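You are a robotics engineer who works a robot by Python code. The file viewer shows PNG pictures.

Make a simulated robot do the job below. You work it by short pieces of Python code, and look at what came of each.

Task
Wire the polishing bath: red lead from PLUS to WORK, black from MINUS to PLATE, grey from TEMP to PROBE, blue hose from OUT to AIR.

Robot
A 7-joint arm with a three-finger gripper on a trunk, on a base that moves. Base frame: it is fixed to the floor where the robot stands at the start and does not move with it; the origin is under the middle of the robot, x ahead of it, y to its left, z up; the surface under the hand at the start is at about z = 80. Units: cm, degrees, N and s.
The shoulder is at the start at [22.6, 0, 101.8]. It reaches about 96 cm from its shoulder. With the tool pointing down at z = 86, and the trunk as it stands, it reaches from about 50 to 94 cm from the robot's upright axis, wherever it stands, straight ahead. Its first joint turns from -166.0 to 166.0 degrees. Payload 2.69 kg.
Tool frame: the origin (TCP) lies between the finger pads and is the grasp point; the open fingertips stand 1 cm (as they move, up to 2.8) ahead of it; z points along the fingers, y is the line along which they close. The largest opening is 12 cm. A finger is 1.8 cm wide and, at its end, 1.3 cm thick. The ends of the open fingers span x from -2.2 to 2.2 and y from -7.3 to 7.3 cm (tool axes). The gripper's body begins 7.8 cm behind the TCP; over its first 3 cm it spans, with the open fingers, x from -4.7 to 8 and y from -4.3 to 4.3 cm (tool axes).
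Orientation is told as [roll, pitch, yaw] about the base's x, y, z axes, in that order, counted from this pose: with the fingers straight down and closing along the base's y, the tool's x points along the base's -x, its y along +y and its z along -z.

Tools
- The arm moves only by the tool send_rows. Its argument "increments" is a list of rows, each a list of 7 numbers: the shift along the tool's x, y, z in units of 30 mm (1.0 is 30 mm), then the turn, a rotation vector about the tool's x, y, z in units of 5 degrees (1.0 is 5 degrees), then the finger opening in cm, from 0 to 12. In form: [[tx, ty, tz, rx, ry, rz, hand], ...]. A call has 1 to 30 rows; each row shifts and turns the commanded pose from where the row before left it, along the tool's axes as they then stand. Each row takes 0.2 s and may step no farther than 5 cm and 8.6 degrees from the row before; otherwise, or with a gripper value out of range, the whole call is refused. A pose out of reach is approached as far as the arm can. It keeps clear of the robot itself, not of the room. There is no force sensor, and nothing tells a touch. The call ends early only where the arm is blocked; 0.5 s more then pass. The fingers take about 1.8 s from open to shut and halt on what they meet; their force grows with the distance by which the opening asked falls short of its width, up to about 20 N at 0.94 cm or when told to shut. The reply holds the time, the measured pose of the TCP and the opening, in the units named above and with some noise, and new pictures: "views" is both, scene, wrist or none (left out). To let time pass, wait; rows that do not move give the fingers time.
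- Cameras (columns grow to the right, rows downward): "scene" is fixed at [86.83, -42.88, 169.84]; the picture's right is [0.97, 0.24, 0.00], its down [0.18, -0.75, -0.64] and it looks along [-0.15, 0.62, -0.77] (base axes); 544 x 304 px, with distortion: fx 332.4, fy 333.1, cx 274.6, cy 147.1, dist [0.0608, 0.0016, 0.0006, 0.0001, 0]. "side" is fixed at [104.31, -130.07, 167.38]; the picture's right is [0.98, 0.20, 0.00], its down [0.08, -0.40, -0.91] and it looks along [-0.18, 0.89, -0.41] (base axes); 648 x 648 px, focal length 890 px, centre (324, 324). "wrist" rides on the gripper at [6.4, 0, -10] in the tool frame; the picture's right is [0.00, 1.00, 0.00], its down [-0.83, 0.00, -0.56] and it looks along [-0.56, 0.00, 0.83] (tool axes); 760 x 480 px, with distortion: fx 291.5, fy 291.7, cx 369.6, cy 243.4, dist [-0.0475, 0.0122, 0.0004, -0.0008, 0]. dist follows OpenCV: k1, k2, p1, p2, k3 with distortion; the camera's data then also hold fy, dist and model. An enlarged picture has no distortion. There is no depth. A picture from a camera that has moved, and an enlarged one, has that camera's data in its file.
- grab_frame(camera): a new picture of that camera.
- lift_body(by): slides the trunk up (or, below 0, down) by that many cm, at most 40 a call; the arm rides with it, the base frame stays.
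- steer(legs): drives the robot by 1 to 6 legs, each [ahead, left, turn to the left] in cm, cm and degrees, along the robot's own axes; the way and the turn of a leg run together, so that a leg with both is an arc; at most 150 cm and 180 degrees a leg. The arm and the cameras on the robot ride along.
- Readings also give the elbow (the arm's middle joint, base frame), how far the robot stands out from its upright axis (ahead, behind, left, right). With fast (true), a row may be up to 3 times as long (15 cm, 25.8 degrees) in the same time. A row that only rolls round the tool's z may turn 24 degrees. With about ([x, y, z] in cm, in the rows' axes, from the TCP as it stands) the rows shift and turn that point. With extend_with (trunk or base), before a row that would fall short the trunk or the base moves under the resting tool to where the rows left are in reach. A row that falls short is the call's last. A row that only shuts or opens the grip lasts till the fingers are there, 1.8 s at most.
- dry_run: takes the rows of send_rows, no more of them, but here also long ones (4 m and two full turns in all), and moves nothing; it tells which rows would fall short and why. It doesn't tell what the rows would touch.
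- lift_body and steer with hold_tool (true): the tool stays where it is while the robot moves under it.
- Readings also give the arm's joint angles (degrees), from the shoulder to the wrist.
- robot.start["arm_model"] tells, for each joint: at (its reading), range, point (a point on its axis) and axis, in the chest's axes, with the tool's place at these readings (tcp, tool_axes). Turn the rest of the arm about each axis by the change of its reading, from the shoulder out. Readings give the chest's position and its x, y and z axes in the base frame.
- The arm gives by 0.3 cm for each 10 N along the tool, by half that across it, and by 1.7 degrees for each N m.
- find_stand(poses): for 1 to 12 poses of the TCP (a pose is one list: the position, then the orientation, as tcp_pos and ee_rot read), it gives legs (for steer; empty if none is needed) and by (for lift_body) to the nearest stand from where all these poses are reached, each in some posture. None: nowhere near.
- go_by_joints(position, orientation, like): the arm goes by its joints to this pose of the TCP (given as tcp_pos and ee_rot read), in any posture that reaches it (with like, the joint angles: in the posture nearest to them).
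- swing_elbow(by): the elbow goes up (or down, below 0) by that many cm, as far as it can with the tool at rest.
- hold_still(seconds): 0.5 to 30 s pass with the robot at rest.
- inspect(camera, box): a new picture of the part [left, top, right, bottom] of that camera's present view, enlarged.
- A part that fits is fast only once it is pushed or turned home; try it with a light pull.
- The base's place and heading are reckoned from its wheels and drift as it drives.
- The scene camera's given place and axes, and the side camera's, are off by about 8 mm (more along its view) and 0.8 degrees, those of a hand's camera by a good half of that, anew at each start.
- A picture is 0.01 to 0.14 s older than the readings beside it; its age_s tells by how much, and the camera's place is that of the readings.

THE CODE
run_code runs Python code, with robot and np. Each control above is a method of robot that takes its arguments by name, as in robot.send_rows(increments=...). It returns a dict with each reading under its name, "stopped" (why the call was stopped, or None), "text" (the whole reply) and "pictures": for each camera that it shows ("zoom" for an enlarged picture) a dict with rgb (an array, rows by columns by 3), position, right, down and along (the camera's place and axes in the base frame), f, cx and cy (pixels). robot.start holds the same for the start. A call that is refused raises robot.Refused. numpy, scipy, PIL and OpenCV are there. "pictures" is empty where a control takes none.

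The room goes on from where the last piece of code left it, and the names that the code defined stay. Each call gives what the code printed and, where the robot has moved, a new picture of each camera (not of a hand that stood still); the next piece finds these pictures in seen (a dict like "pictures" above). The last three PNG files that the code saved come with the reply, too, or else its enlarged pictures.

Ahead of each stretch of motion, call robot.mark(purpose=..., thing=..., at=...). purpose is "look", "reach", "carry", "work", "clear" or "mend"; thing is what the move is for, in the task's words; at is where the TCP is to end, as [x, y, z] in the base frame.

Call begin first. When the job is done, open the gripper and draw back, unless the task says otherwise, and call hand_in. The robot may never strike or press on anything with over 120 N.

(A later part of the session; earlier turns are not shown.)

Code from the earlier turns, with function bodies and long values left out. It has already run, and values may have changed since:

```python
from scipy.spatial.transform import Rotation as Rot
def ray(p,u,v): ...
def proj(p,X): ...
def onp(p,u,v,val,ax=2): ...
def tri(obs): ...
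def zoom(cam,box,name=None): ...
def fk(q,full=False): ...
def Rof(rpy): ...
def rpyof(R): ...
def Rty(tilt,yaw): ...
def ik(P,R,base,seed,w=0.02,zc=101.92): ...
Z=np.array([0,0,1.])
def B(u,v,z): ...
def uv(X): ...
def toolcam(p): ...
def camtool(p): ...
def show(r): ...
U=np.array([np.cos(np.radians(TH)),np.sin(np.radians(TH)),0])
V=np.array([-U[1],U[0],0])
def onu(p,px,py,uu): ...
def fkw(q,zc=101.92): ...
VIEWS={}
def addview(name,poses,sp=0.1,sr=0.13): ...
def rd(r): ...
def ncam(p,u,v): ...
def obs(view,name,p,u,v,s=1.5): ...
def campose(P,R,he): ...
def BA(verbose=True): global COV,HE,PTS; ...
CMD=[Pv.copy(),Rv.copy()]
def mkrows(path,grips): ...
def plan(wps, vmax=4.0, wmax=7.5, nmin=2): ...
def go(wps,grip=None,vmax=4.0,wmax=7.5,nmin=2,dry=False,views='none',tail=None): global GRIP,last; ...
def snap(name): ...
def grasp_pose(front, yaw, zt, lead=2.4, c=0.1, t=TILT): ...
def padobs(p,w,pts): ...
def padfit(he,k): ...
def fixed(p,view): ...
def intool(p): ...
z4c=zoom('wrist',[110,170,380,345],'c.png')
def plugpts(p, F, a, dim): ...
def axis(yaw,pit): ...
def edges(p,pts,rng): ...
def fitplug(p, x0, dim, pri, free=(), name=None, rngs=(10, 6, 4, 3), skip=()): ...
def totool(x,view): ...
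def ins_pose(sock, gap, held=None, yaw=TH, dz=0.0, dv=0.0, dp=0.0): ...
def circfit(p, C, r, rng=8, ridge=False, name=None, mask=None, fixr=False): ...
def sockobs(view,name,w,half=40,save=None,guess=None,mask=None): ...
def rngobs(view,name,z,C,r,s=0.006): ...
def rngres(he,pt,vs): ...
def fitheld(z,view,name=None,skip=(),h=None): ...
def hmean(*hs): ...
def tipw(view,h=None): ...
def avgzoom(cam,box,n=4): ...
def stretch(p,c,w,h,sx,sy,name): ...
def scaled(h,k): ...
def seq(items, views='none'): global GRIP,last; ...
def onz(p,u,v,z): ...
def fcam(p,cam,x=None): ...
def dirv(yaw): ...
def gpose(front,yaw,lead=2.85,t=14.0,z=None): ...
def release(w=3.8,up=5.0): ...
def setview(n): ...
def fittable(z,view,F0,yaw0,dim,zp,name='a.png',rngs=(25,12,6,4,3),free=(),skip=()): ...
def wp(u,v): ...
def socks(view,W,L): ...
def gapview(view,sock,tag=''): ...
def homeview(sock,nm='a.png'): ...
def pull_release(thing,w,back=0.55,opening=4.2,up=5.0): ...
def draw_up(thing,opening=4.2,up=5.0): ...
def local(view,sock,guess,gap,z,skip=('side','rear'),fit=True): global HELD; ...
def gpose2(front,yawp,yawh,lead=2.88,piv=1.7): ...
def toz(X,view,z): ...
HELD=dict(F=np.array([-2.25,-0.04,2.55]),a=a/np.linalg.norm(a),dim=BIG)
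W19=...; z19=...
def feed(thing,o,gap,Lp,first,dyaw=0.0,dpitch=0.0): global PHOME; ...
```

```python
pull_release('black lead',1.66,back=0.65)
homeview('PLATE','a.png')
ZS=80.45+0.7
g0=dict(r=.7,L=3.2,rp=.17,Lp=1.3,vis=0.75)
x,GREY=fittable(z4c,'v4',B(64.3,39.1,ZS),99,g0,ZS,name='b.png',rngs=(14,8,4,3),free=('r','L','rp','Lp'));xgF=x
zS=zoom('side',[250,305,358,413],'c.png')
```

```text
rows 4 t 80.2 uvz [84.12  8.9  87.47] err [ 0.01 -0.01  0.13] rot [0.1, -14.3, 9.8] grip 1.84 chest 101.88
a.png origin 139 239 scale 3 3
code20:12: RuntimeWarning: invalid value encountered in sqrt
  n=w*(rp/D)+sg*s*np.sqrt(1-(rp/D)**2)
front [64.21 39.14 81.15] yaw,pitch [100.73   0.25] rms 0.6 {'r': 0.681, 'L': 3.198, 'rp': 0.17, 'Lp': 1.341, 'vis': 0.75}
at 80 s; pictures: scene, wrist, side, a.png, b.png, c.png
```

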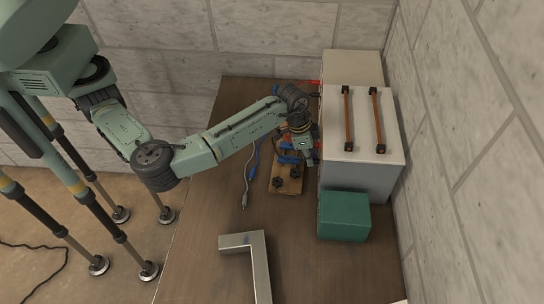

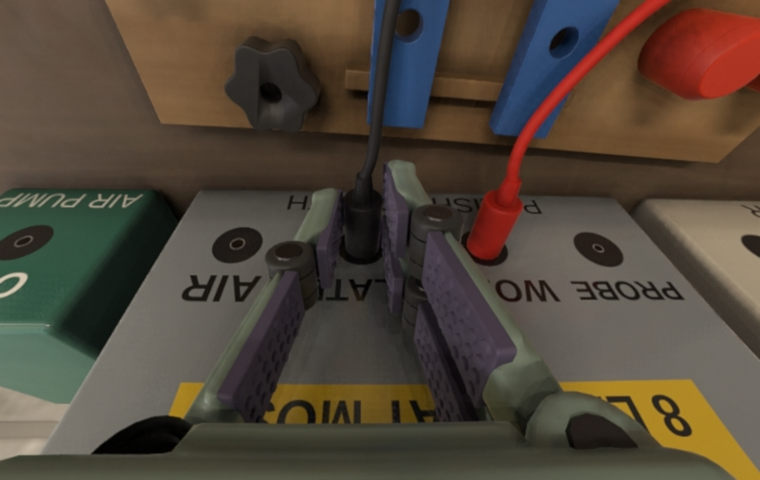

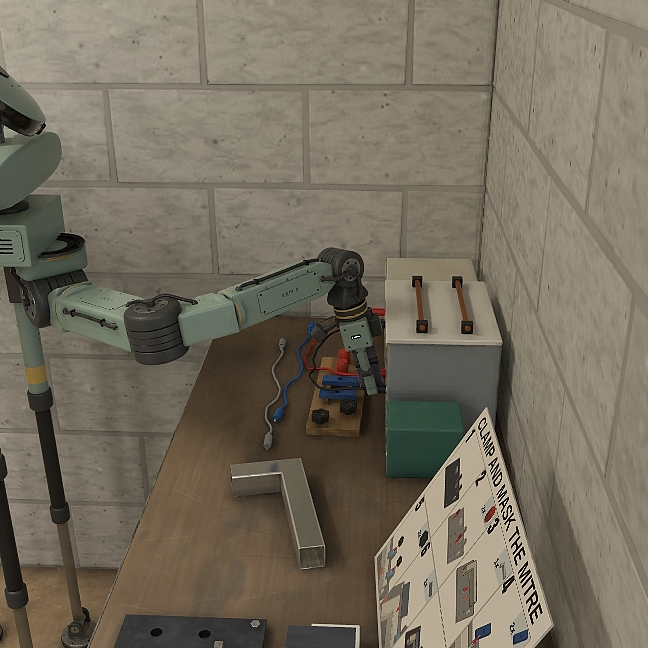

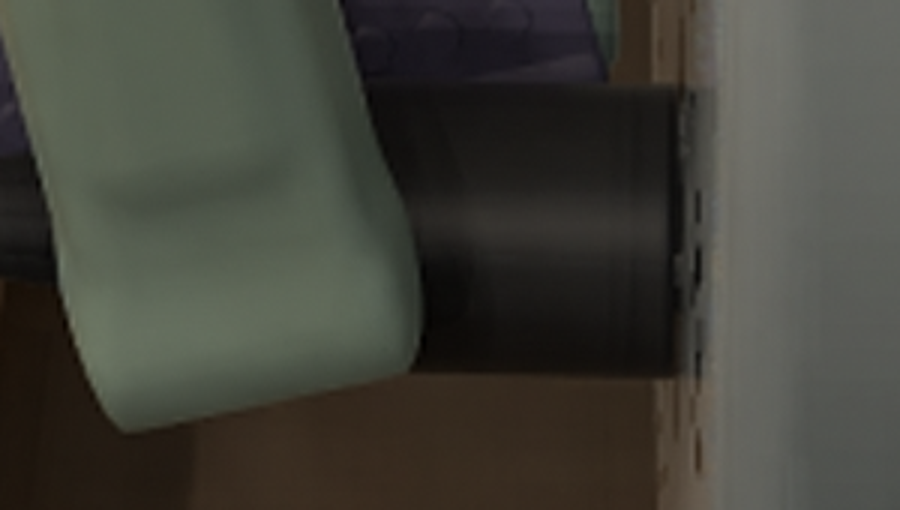

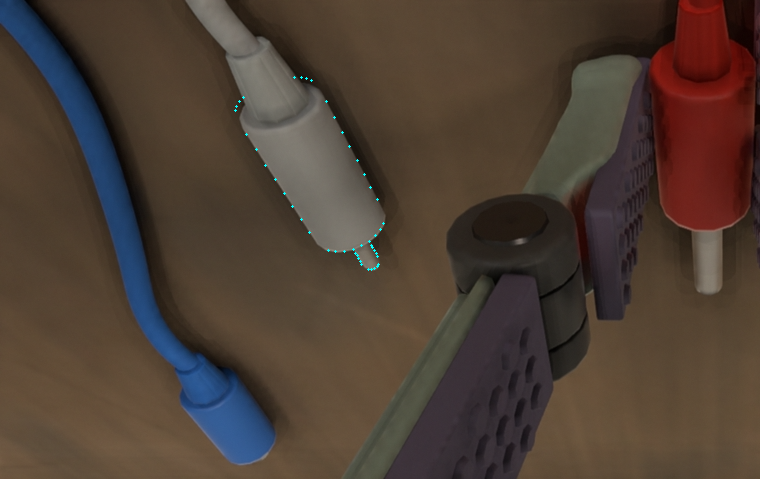

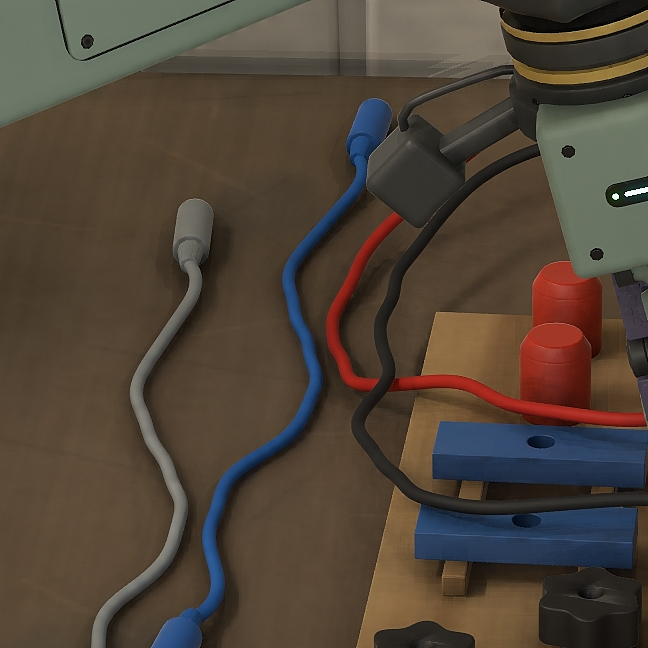

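```python
GREY['L']=3.1
Pg,Rg=gpose(xgF[:3],100.5,lead=2.9,t=13,z=83.12);Ppre=Pg-4*Rg[:,2];print(uv(Pg))
draw_up('black lead',opening=3.6)
robot.mark(purpose='reach',thing='grey lead',at=Pg.round(1).tolist())
wps=[(B(75,16,95),Rty(14,35)),(B(66,30,92.5),Rty(13,88)),(Ppre,Rg)]
r=go(wps,grip=3.8,dry=True)
if 'every row' in r['text']:
    go(wps,grip=3.8)
    W20=snap('v20');setview('v20');z20=zoom('wrist',[285,135,445,255])
    x,G2=fittable(z20,'v20',xgF[:3],100.5,GREY,ZS,free=('r','L','rp','Lp'))
```

```text
[64.29 36.24 83.12]
rows 5 t 81.9 uvz [82.3   8.77 92.28] err [-0.12 -0.11  0.09] rot [0.0, -13.9, 9.9] grip 3.6 chest 101.88
15 every row is in reach
rows 15 t 85.4 uvz [64.03 35.24 86.88] err [-0.28 -0.1  -0.14] rot [0.0, -13.3, 100.3] grip 3.84 q [35.3, 91.4, -78.5, 113.7, 98.8, -87.1, -12.0] chest 101.61
front [64.29 39.22 81.15] yaw,pitch [100.83  -0.21] rms 0.82 {'r': 0.69, 'L': 3.078, 'rp': 0.167, 'Lp': 1.384, 'vis': 0.75}
at 85 s; pictures: scene, wrist, side, a.png
```

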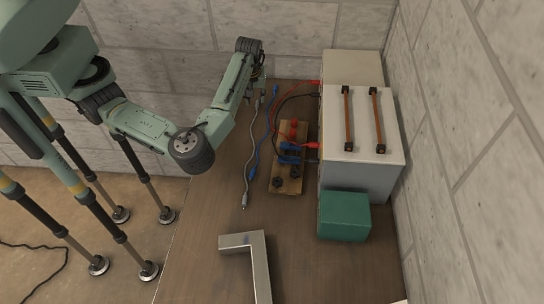

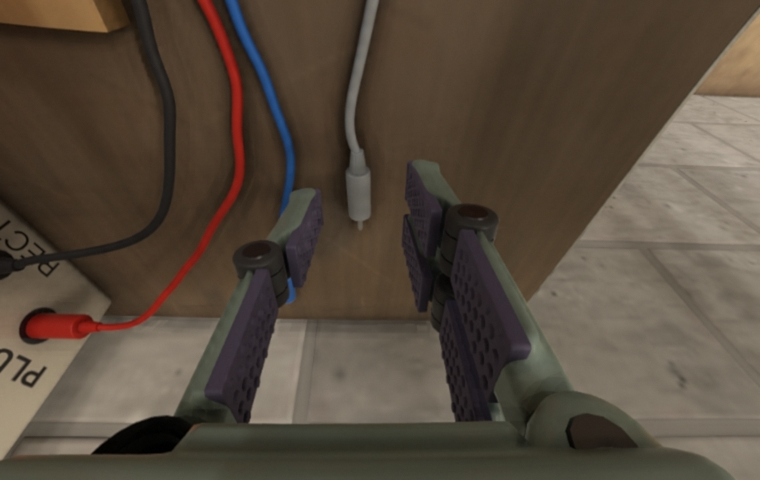

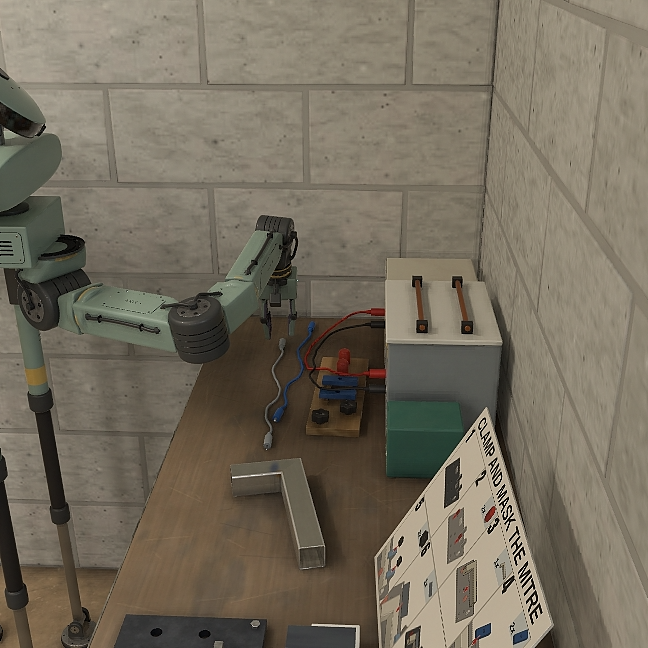

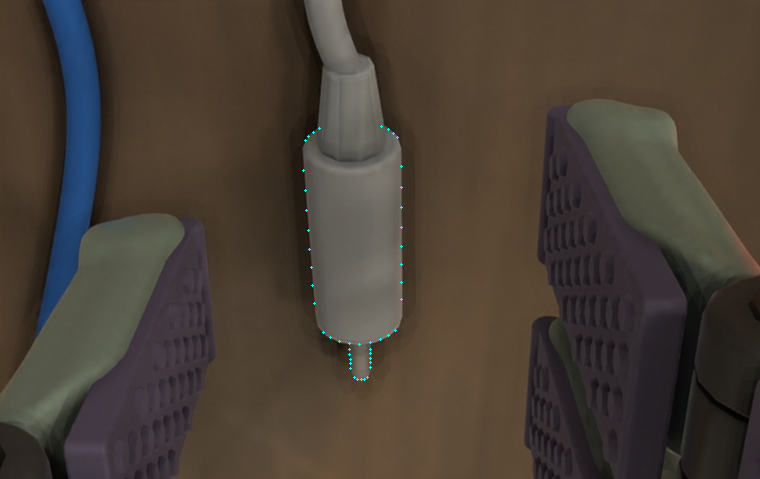

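```python
GREY=dict(r=0.688,L=3.08,rp=0.168,Lp=1.37,vis=0.75)
off=VIEWS['v20']['P']-CMD[0];print(uv(off))
Pg,Rg=gpose(x[:3],100.8,lead=2.9,t=13,z=83.15);Pg=Pg-0.8*off*[1,1,0];print(uv(Pg))
robot.mark(purpose='reach',thing='grey lead',at=Pg.round(1).tolist())
go([(Pg,Rg)],grip=3.0,vmax=1.5,tail=[0.0])
W21=snap('v21');setview('v21');z21=zoom('wrist',[285,160,445,285])
x,d,e,sd=fitplug(fixed(z21,'v21'),x,GREY,lambda x:[x[4]/1,(x[2]-ZS)/.1],rngs=(15,8,4,3),name='a.png')
F,a=totool(x,'v21');HELD=dict(F=F,a=a,dim=GREY);print(uv(x[:3]),x[3:],F,a,np.degrees(np.arctan2(a[2],-a[0])),'lead',F@a,e)
```

```text
[-0.21 -0.07 -0.16]
[64.55 36.38 83.15]
rows 6 t 87.4 uvz [64.45 36.45 83.17] err [-0.11  0.07  0.02] rot [0.0, -13.0, 100.8] grip 1.42 q [33.6, 88.5, -82.1, 112.9, 94.6, -85.1, -12.4] chest 101.61
[64.42 39.15 81.03] [100.77   0.23   0.69   3.08   0.17   1.38] [-2.15 -0.01  2.68] [-0.98 -0.    0.22] 12.762338833249602 lead 2.686925057484031 0.8207808602579153
at 87 s; pictures: scene, wrist, side, a.png
```

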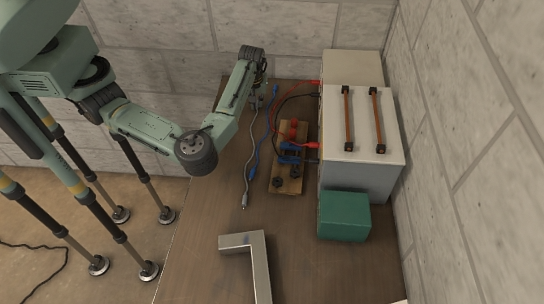

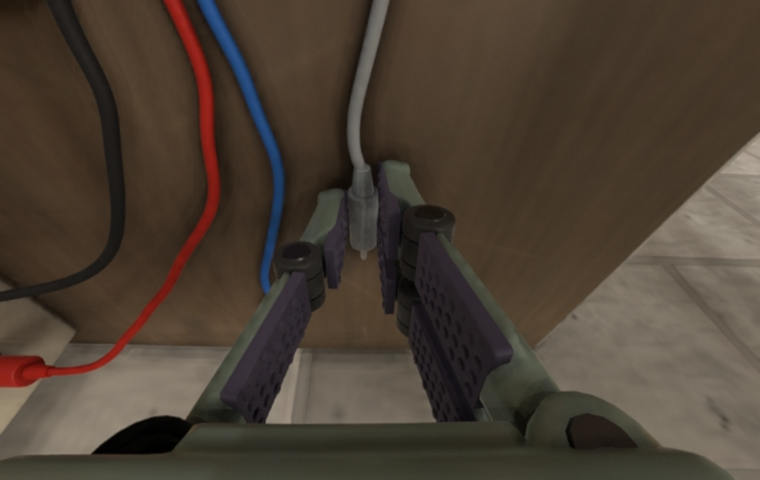

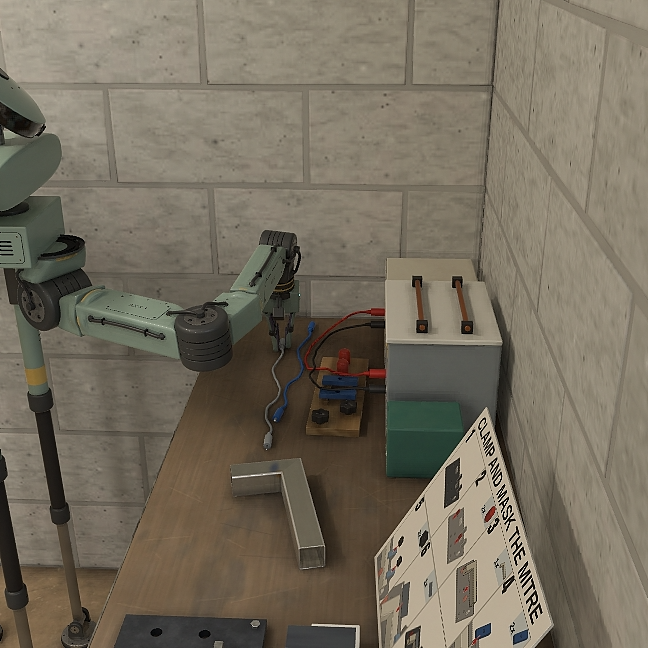

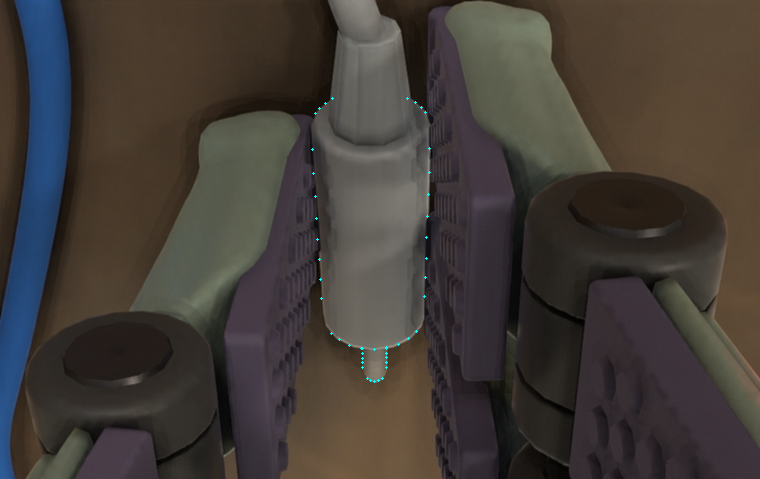

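```python
Pi,Ri=ins_pose(B(87.45,32.72,85.32),0.9,dz=0.03);print(uv(Pi),rpyof(Ri))
wps=[(Pg+B(0.3,0,5),Rty(13,96)),(B(69,34.5,93),Rty(13,58)),(B(78,33,91.5),Rty(13,16)),(Pi,Ri)]
robot.mark(purpose='carry',thing='grey lead',at=Pi.round(1).tolist())
r=go(wps,vmax=3.2,wmax=7,dry=True)
if 'every row' in r['text']:
    go(wps,vmax=3.2,wmax=7)
    W22=snap('v22');setview('v22');z22=zoom('wrist',[285,160,445,300],'c.png')
    gapview('v22','TEMP')
```

```text
[82.49 32.72 87.48] [ -0.   -12.76   9.22]
17 every row is in reach
rows 17 t 91.3 uvz [82.36 32.71 87.55] err [-0.13 -0.01  0.07] rot [0.1, -12.8, 9.1] grip 1.42 q [23.4, 100.7, -88.8, 83.8, 89.4, -86.0, 60.9] chest 101.72
scene pred tip [442.41 265.55] sock [636.94 280.66] px/cm u [174.35   4.45] z [ 15.99 -63.83] v [ -0.1  -59.67]
side pred tip [302.36 275.71] sock [638.72 302.61] px/cm u [297.68   2.47] z [   6.65 -135.  ] v [ -3.23 -62.3 ]
at 91 s; pictures: scene, wrist, side, c.png, a.png, b.png
```

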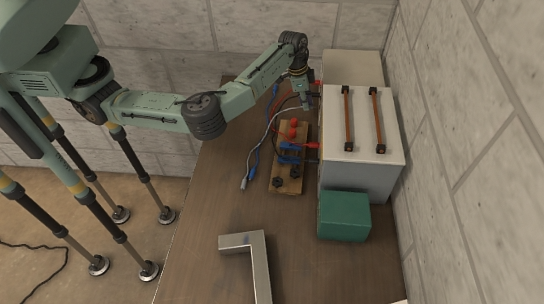

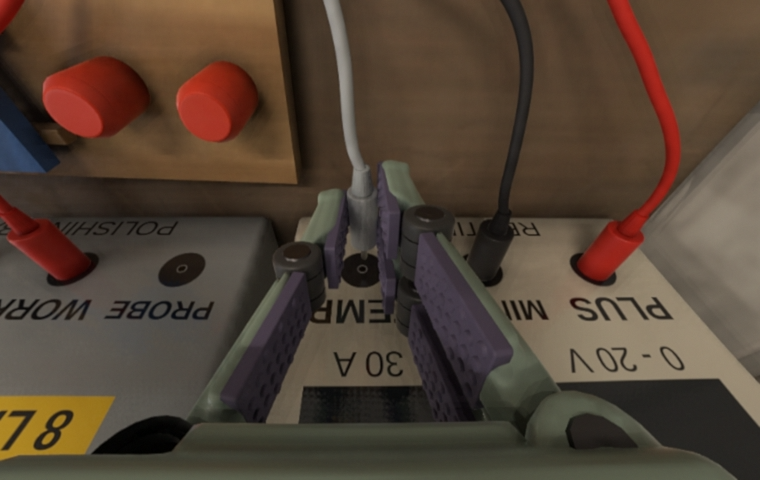

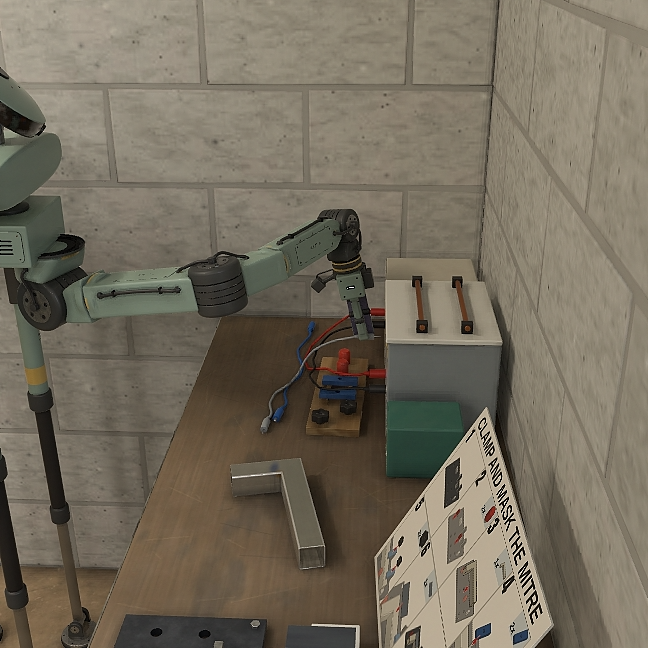

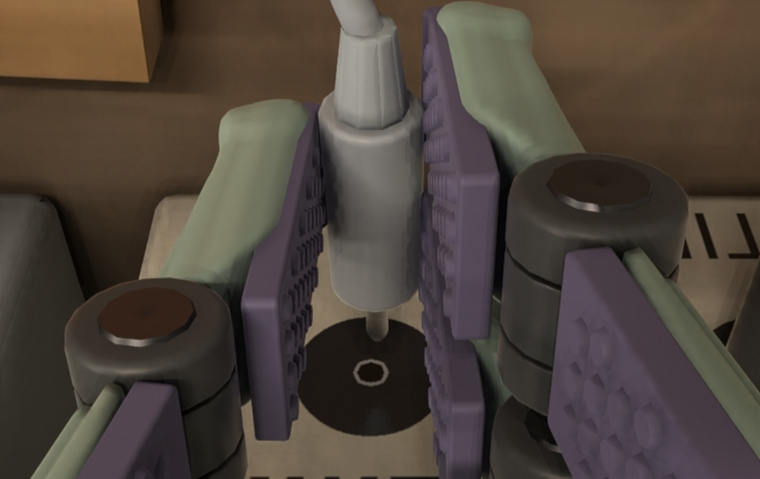

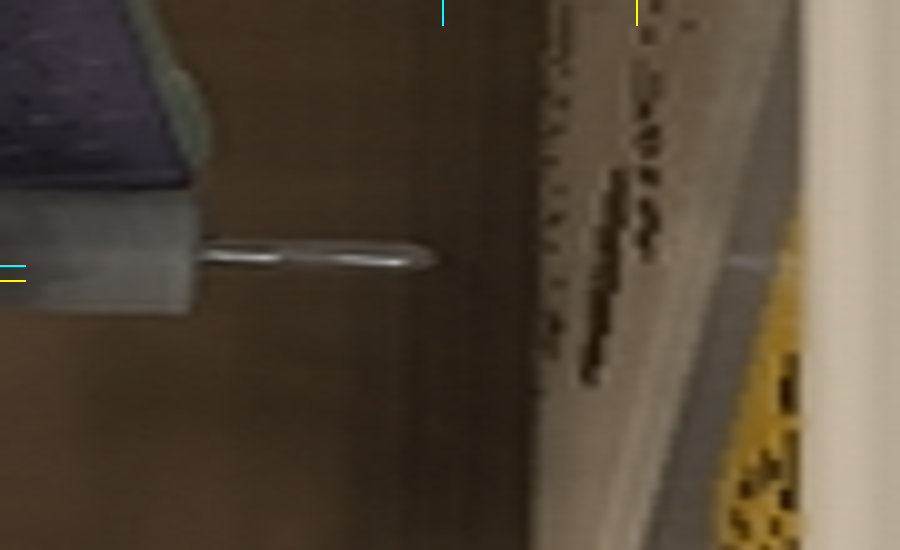

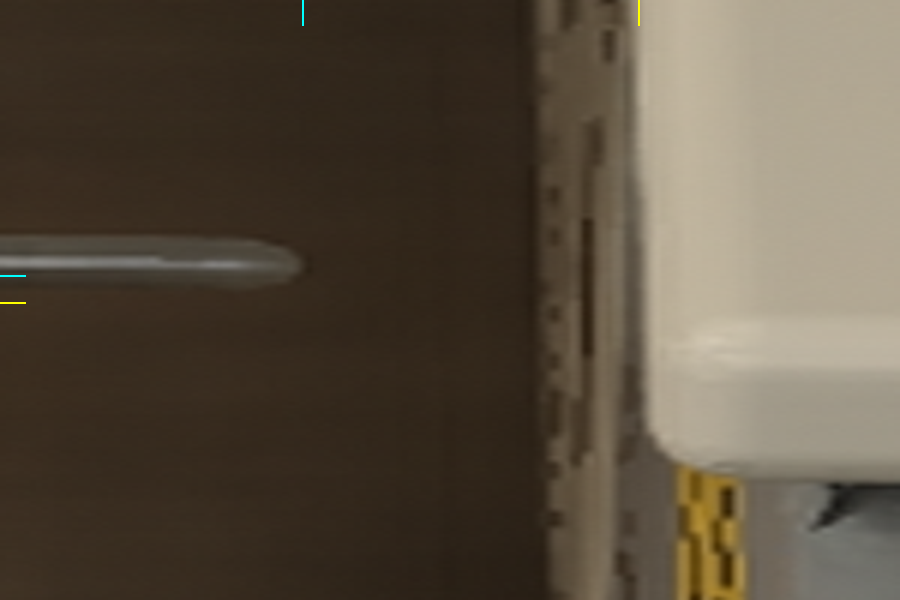

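```python
o=local('v22','TEMP',(361.5,269.5),0.95,z22,skip=())
zs=zoom('side',[335,290,415,370],'b.png')
```

```text
plug front [85.02 32.71 85.44] yaw,pitch [9.69 0.  ] tip [86.39 32.73 85.44] rms 0.93 | tool F [-2.15  0.    2.69] tilt 12.75 tip [-3.49  0.01  2.99]
socket [87.55 32.61 85.28] | by models: gap 1.15 dv,dz [0.12 0.16] | by given gap: dv,dz [ 0.12 -0.01]
at 91 s; pictures: a.png, b.png
```

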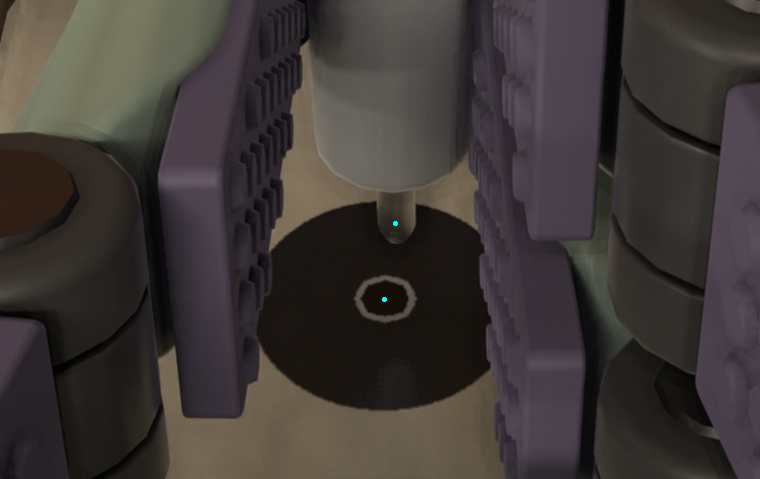

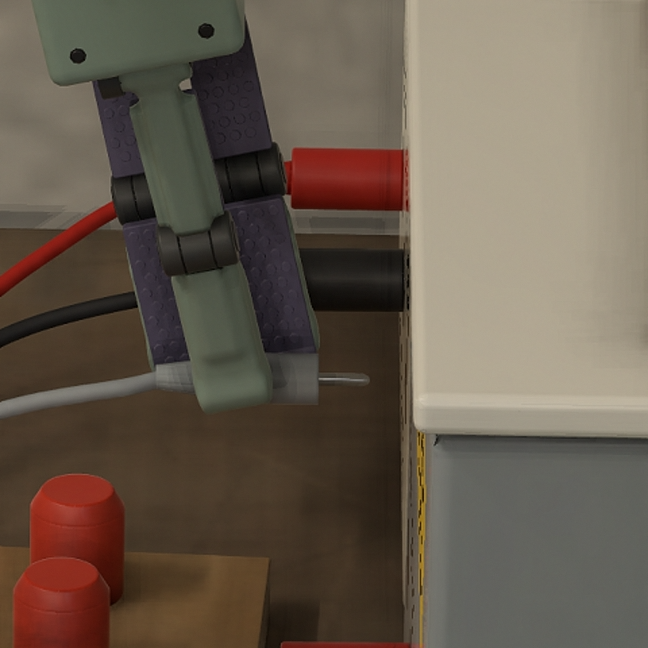

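```python
z=feed('grey lead',[0,0.12,0.07],0.95,1.38,0.35)
zz=zoom('wrist',[300,215,427,295],'b.png')
```

```text
rows 5 t 92.7 uvz [83.75 32.58 87.58] err [-0.05 -0.02  0.17] rot [0.2, -12.8, 9.2] grip 1.42 q [22.4, 100.2, -88.8, 80.7, 89.1, -86.0, 58.7] chest 101.72
at 93 s; pictures: scene, wrist, side, a.png, b.png
```

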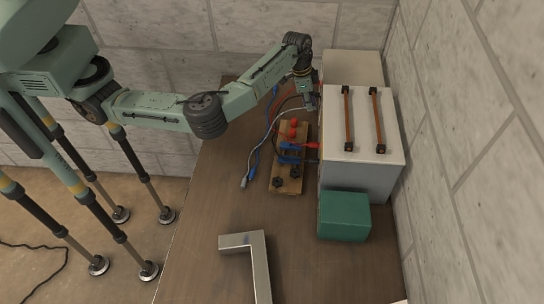

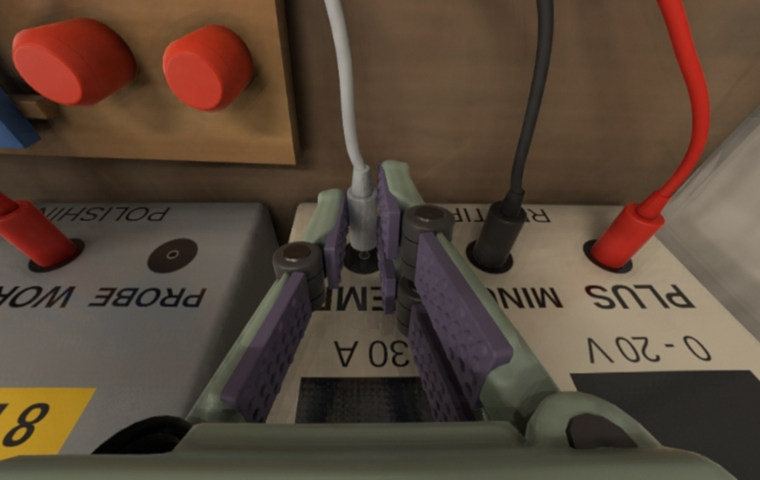

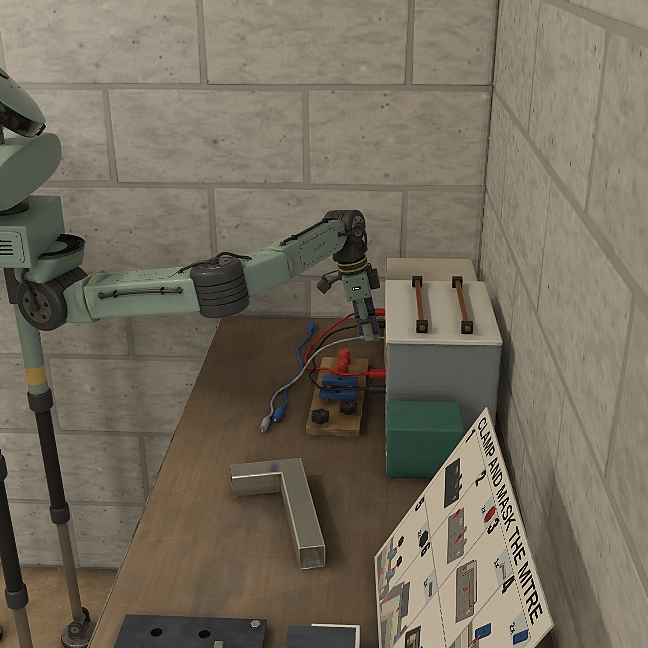

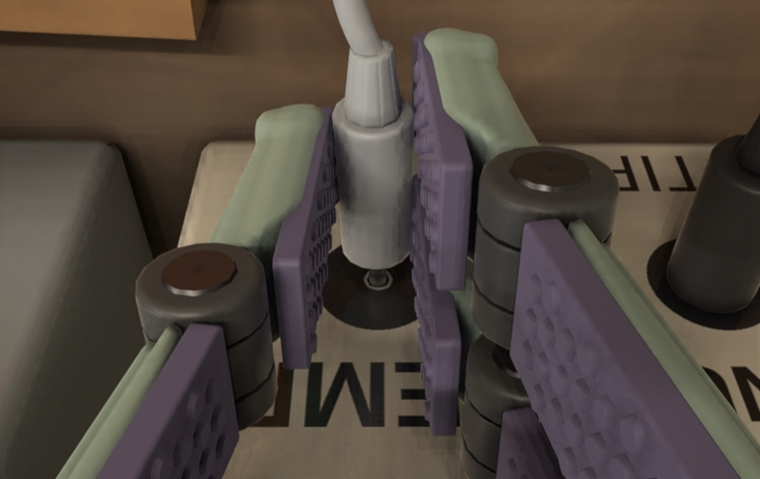

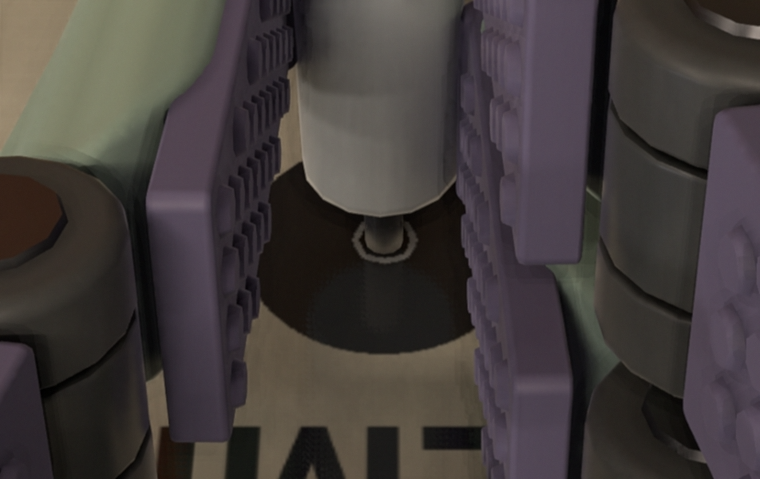

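```python
go([(PHOME+0.4*U-0.05*Z,CMD[1])],vmax=0.5)
homeview('TEMP');z=zoom('wrist',[265,150,465,330],'b.png')
```

```text
rows 5 t 93.9 uvz [84.81 32.68 87.57] err [-0.42  0.08  0.21] rot [0.1, -12.2, 9.2] grip 1.42 q [20.8, 99.7, -88.8, 76.9, 89.1, -86.5, 56.4] chest 101.73
a.png origin 146 239 scale 3 3
at 94 s; pictures: scene, wrist, side, a.png, b.png
```

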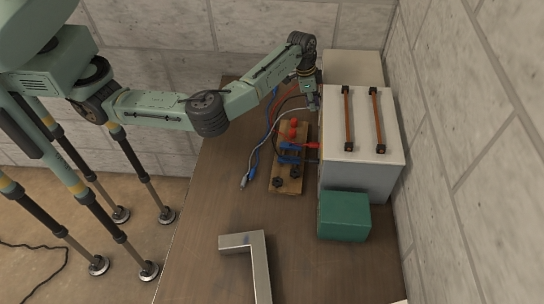

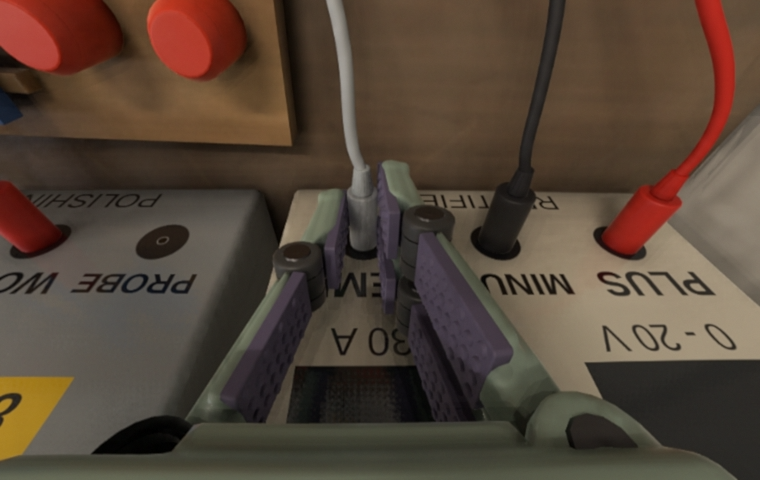

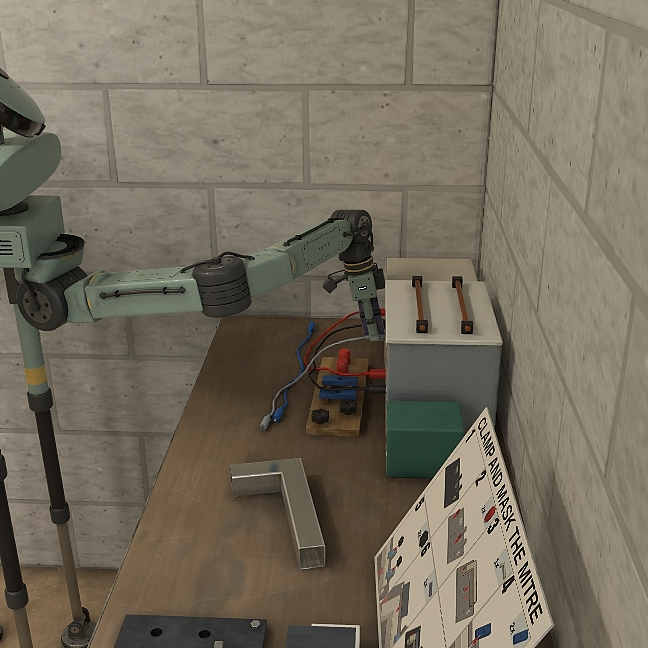

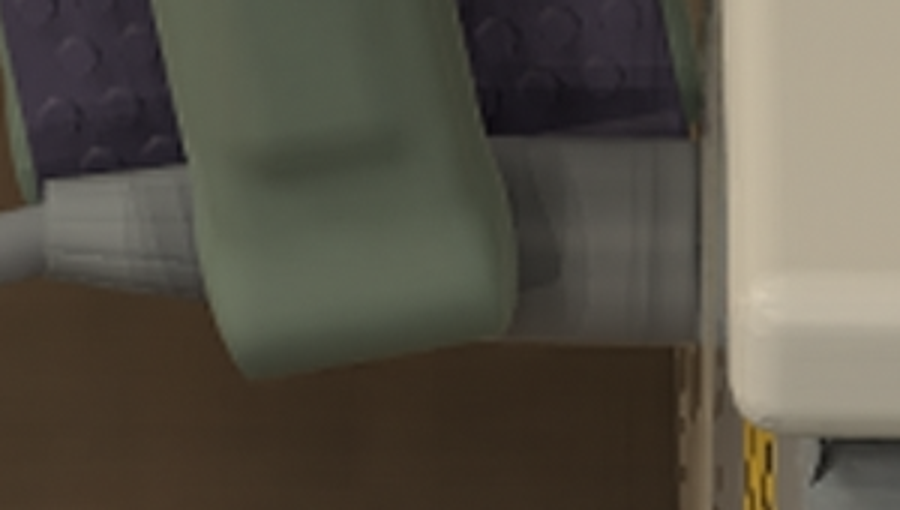

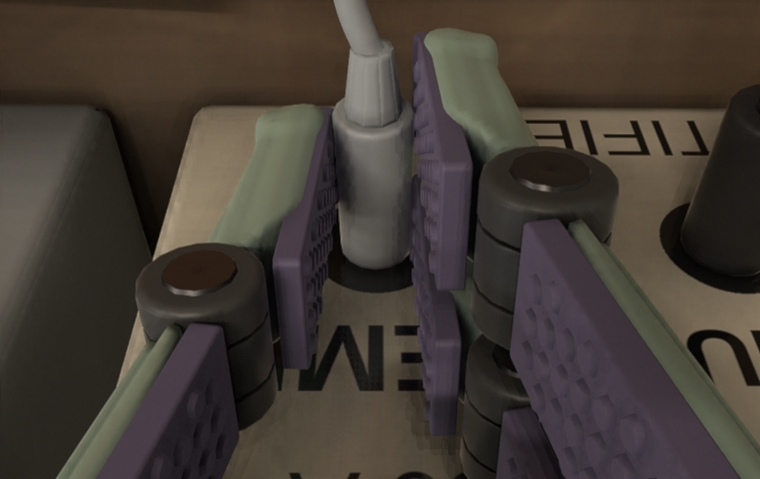

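```python
pull_release('grey lead',1.33,back=0.38)
homeview('TEMP','a.png')
zN=zoom('scene',[205,150,296,201],'b.png');zS=zoom('side',[225,360,325,460],'c.png')
```

```text
rows 4 t 95.0 uvz [84.44 32.63 87.42] err [0.   0.03 0.06] rot [0.0, -12.9, 9.1] grip 1.42 chest 101.72
a.png origin 146 239 scale 3 3
at 95 s; pictures: scene, wrist, side, a.png, b.png, c.png
```

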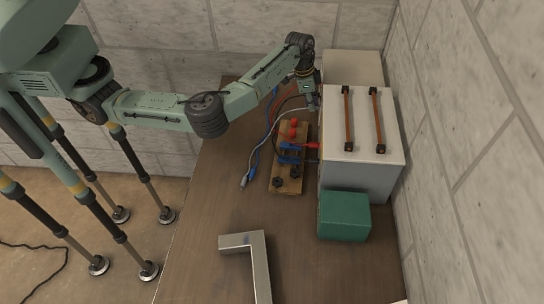

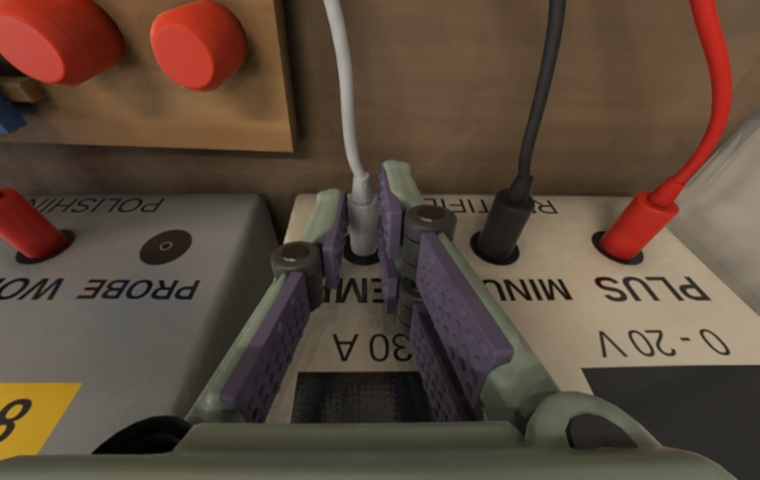

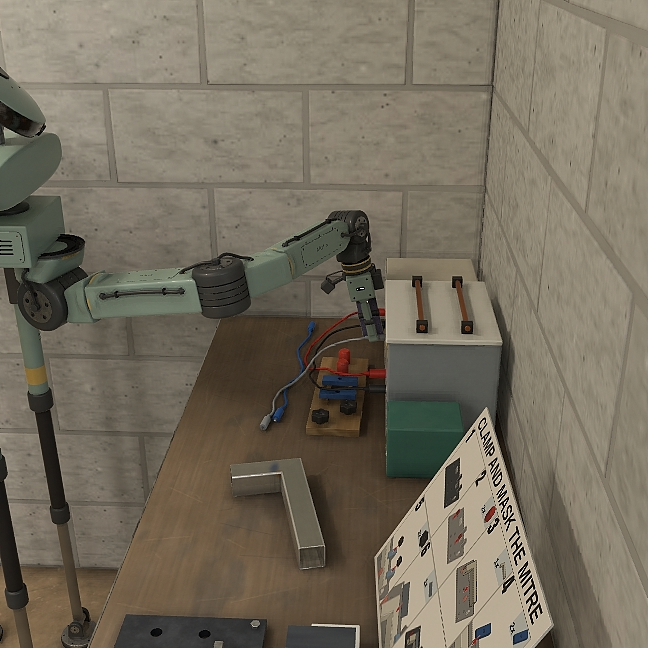

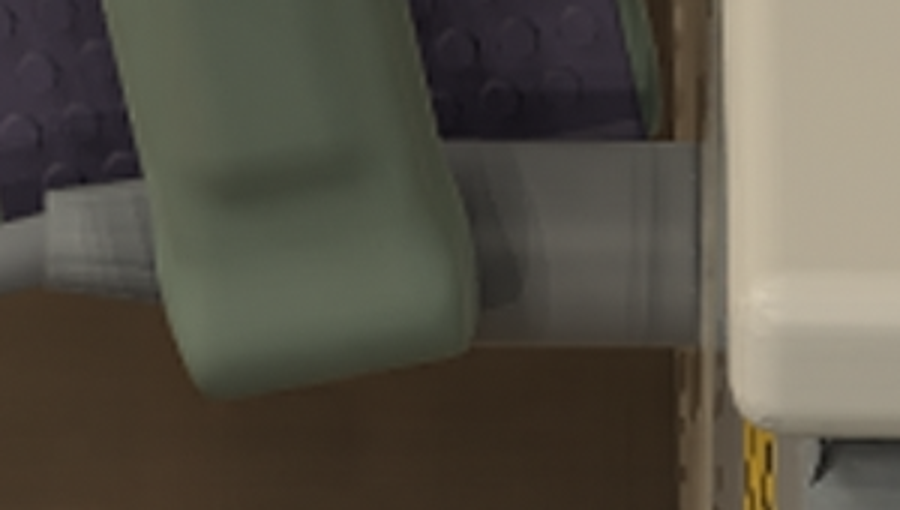

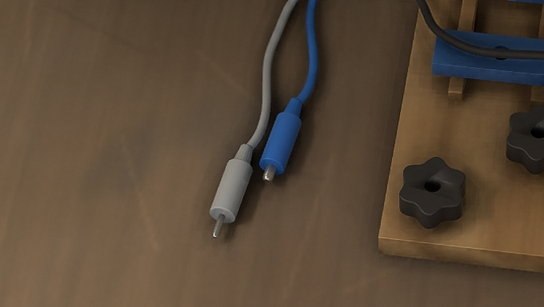

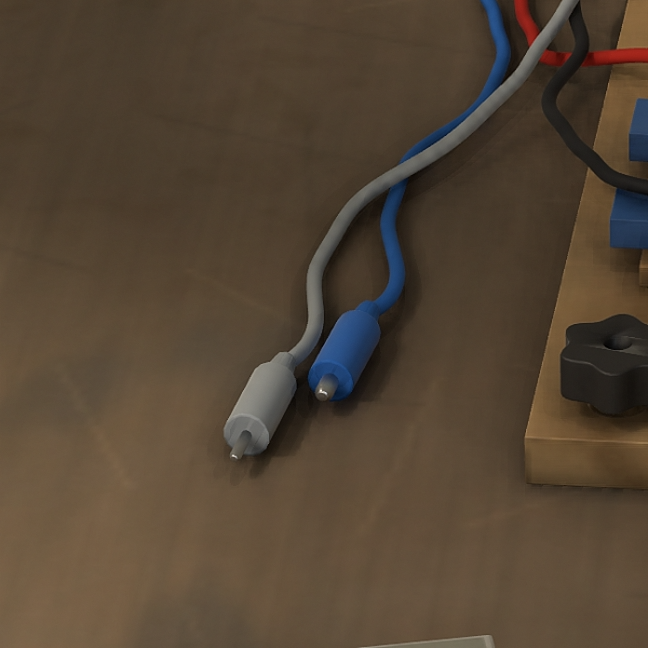

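```python
n_=fcam(zN,'scene');s_=fcam(zS,'side')
pp={}
for k,a,b in (('gt',(215,237),(235,457)),('gr',(247,146),(288,358)),('ut',(267,180),(323,395)),('ur',(296,99),(372,307))):
    A=onp(n_,*a,ZS);Bq=onp(s_,*b,ZS);pp[k]=0.6*A+0.4*Bq;print(k,uv(A),uv(Bq))
for k in 'gu':
    d=pp[k+'t']-pp[k+'r'];print(k,np.linalg.norm(d),np.degrees(np.arctan2(d[1],d[0])))
d=(pp['gt']-pp['gr']);d/=np.linalg.norm(d);yawg=np.degrees(np.arctan2(d[1],d[0]));lat=np.cross(Z,d)
Fr=pp['gt']-1.38*d
du=(pp['ut']-pp['ur']);du/=np.linalg.norm(du)
for nm,X in (('blue tip',pp['ut']),('blue front',pp['ut']-.85*du),('blue rear',pp['ut']-3.95*du)): print(nm,'behind grey front',round((Fr-X)@d,2),'left',round((X-Fr)@lat,2))
```

```text
gt [63.75 -0.45 81.15] [63.8  -0.4  81.15]
gr [64.62  5.28 81.15] [64.74  5.34 81.15]
ut [65.95  3.22 81.15] [65.99  3.22 81.15]
ur [66.83  8.53 81.15] [66.97  8.51 81.15]
g 5.8063607297189455 -89.89903187810604
u 5.386271616433121 -90.83206002651227
blue tip behind grey front 2.57 left 1.61
blue front behind grey front 3.42 left 1.62
blue rear behind grey front 6.52 left 1.67
at 95 s; pictures: none, as the robot has not moved
```

```python
Pg,Rg=gpose(Fr,yawg,lead=2.95,t=13,z=83.18);Ppre=Pg+2.3*dirv(yawg)+3.6*Z;print(uv(Pg),uv(Ppre))
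draw_up('grey lead',opening=3.0)
robot.mark(purpose='reach',thing='grey lead',at=Pg.round(1).tolist())
wps=[(B(77,24,95),Rty(13,-18)),(B(66.5,7,93),Rty(13,-75)),(Ppre,Rg)]
r=go(wps,grip=2.3,dry=True)
if 'every row' in r['text']:
    go(wps,grip=2.3)
    W23=snap('v23');setview('v23');z23=zoom('wrist',[275,30,495,235])
    x,_=fittable(z23,'v23',Fr,yawg,GREY,ZS,rngs=(15,8,4,3))
```

```text
[64.44  3.85 83.18] [64.08  1.57 86.78]
rows 5 t 96.9 uvz [82.61 32.57 92.29] err [-0.23 -0.03  0.05] rot [0.1, -13.0, 9.1] grip 3.0 chest 101.67
16 every row is in reach
rows 16 t 100.5 uvz [63.87  1.62 86.77] err [-0.21  0.05 -0.01] rot [-0.1, -13.2, -90.1] grip 2.31 q [69.8, 107.5, -87.9, 117.5, 99.2, -94.7, 146.5] chest 101.64
front [63.93  1.01 81.12] yaw,pitch [-90.62  -1.12] rms 1.02 {'r': 0.688, 'L': 3.08, 'rp': 0.168, 'Lp': 1.37, 'vis': 0.75}
at 101 s; pictures: scene, wrist, side, a.png
```

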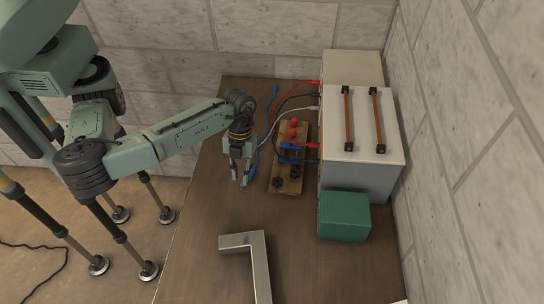

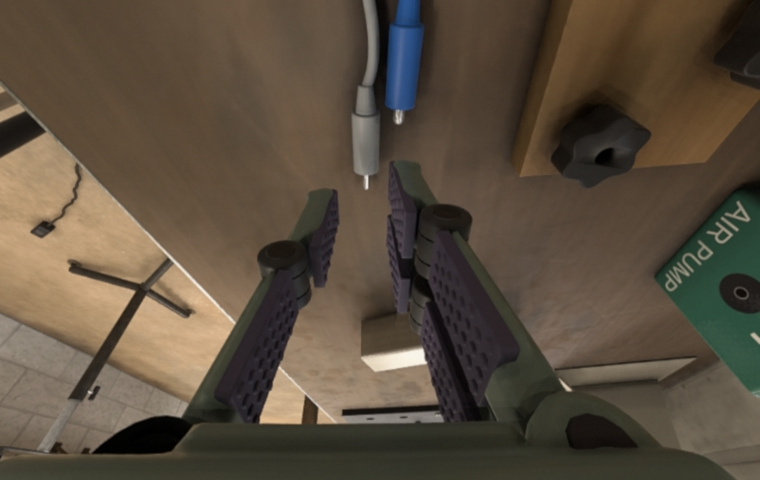

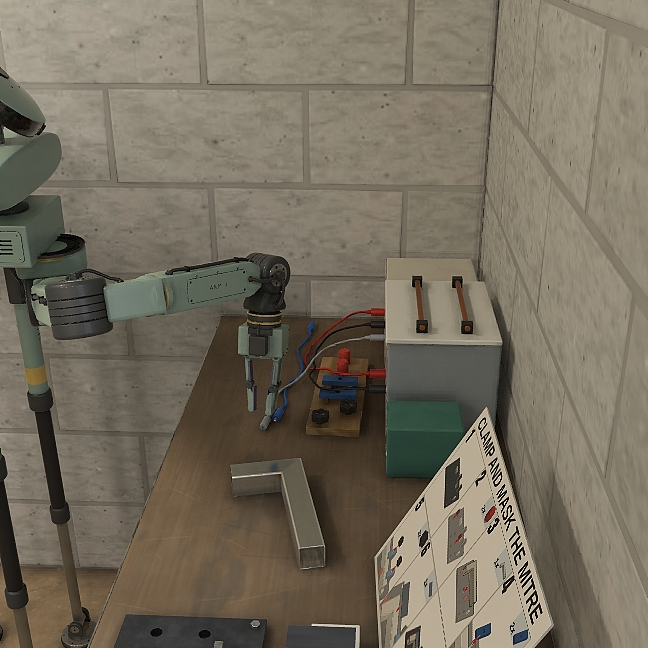

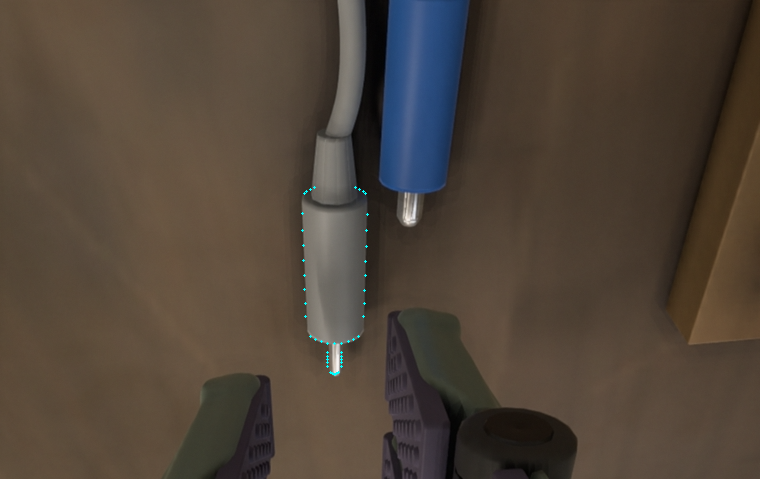

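```python
Fr=x[:3].copy();yawg=x[3];d=dirv(yawg);lat=np.cross(Z,d)
ut=onp(fixed(z23,'v23'),409,224,ZS);print('blue tip behind',(Fr-ut)@d,'left',(ut-Fr)@lat)
off=VIEWS['v23']['P']-CMD[0];print(uv(off))
Pg,Rg=gpose(Fr,-90.3,lead=2.97,t=13,z=83.2);Pg=Pg-0.8*off*[1,1,0]
ahead=(2.97-0.52+2.3+0.25)-(Fr-ut)@d;print('ahead',ahead,uv(Pg))
robot.mark(purpose='reach',thing='grey lead',at=Pg.round(1).tolist())
go([(Pg+ahead*d+0.7*Z,Rg),(Pg+(ahead-.35)*d+0.15*Z,Rg),(Pg+0.06*Z,Rg)],vmax=0.9)
W24=snap('v24');setview('v24');z24=zoom('wrist',[265,90,485,285])
x,_=fittable(z24,'v24',Fr,yawg,GREY,ZS,rngs=(15,8,4,3));F,a=totool(x,'v24');print(F,a,'lead',F@a)
```

```text
blue tip behind 2.5467881886714605 left 1.5811932670415052
[-0.18  0.06  0.  ]
ahead 2.4532118113285395 [64.55  3.89 83.2 ]
rows 8 t 102.6 uvz [64.42  3.85 83.33] err [-0.14 -0.04  0.07] rot [-0.1, -13.3, -90.0] grip 2.31 q [65.9, 105.2, -92.1, 118.3, 96.0, -92.5, 150.7] chest 101.64
front [63.93  1.17 81.2 ] yaw,pitch [-90.19   2.03] rms 1.22 {'r': 0.688, 'L': 3.08, 'rp': 0.168, 'Lp': 1.37, 'vis': 0.75}
[-2.25 -0.05  2.62] [-0.98 -0.01  0.19] lead 2.716203422342623
at 103 s; pictures: scene, wrist, side, a.png
```

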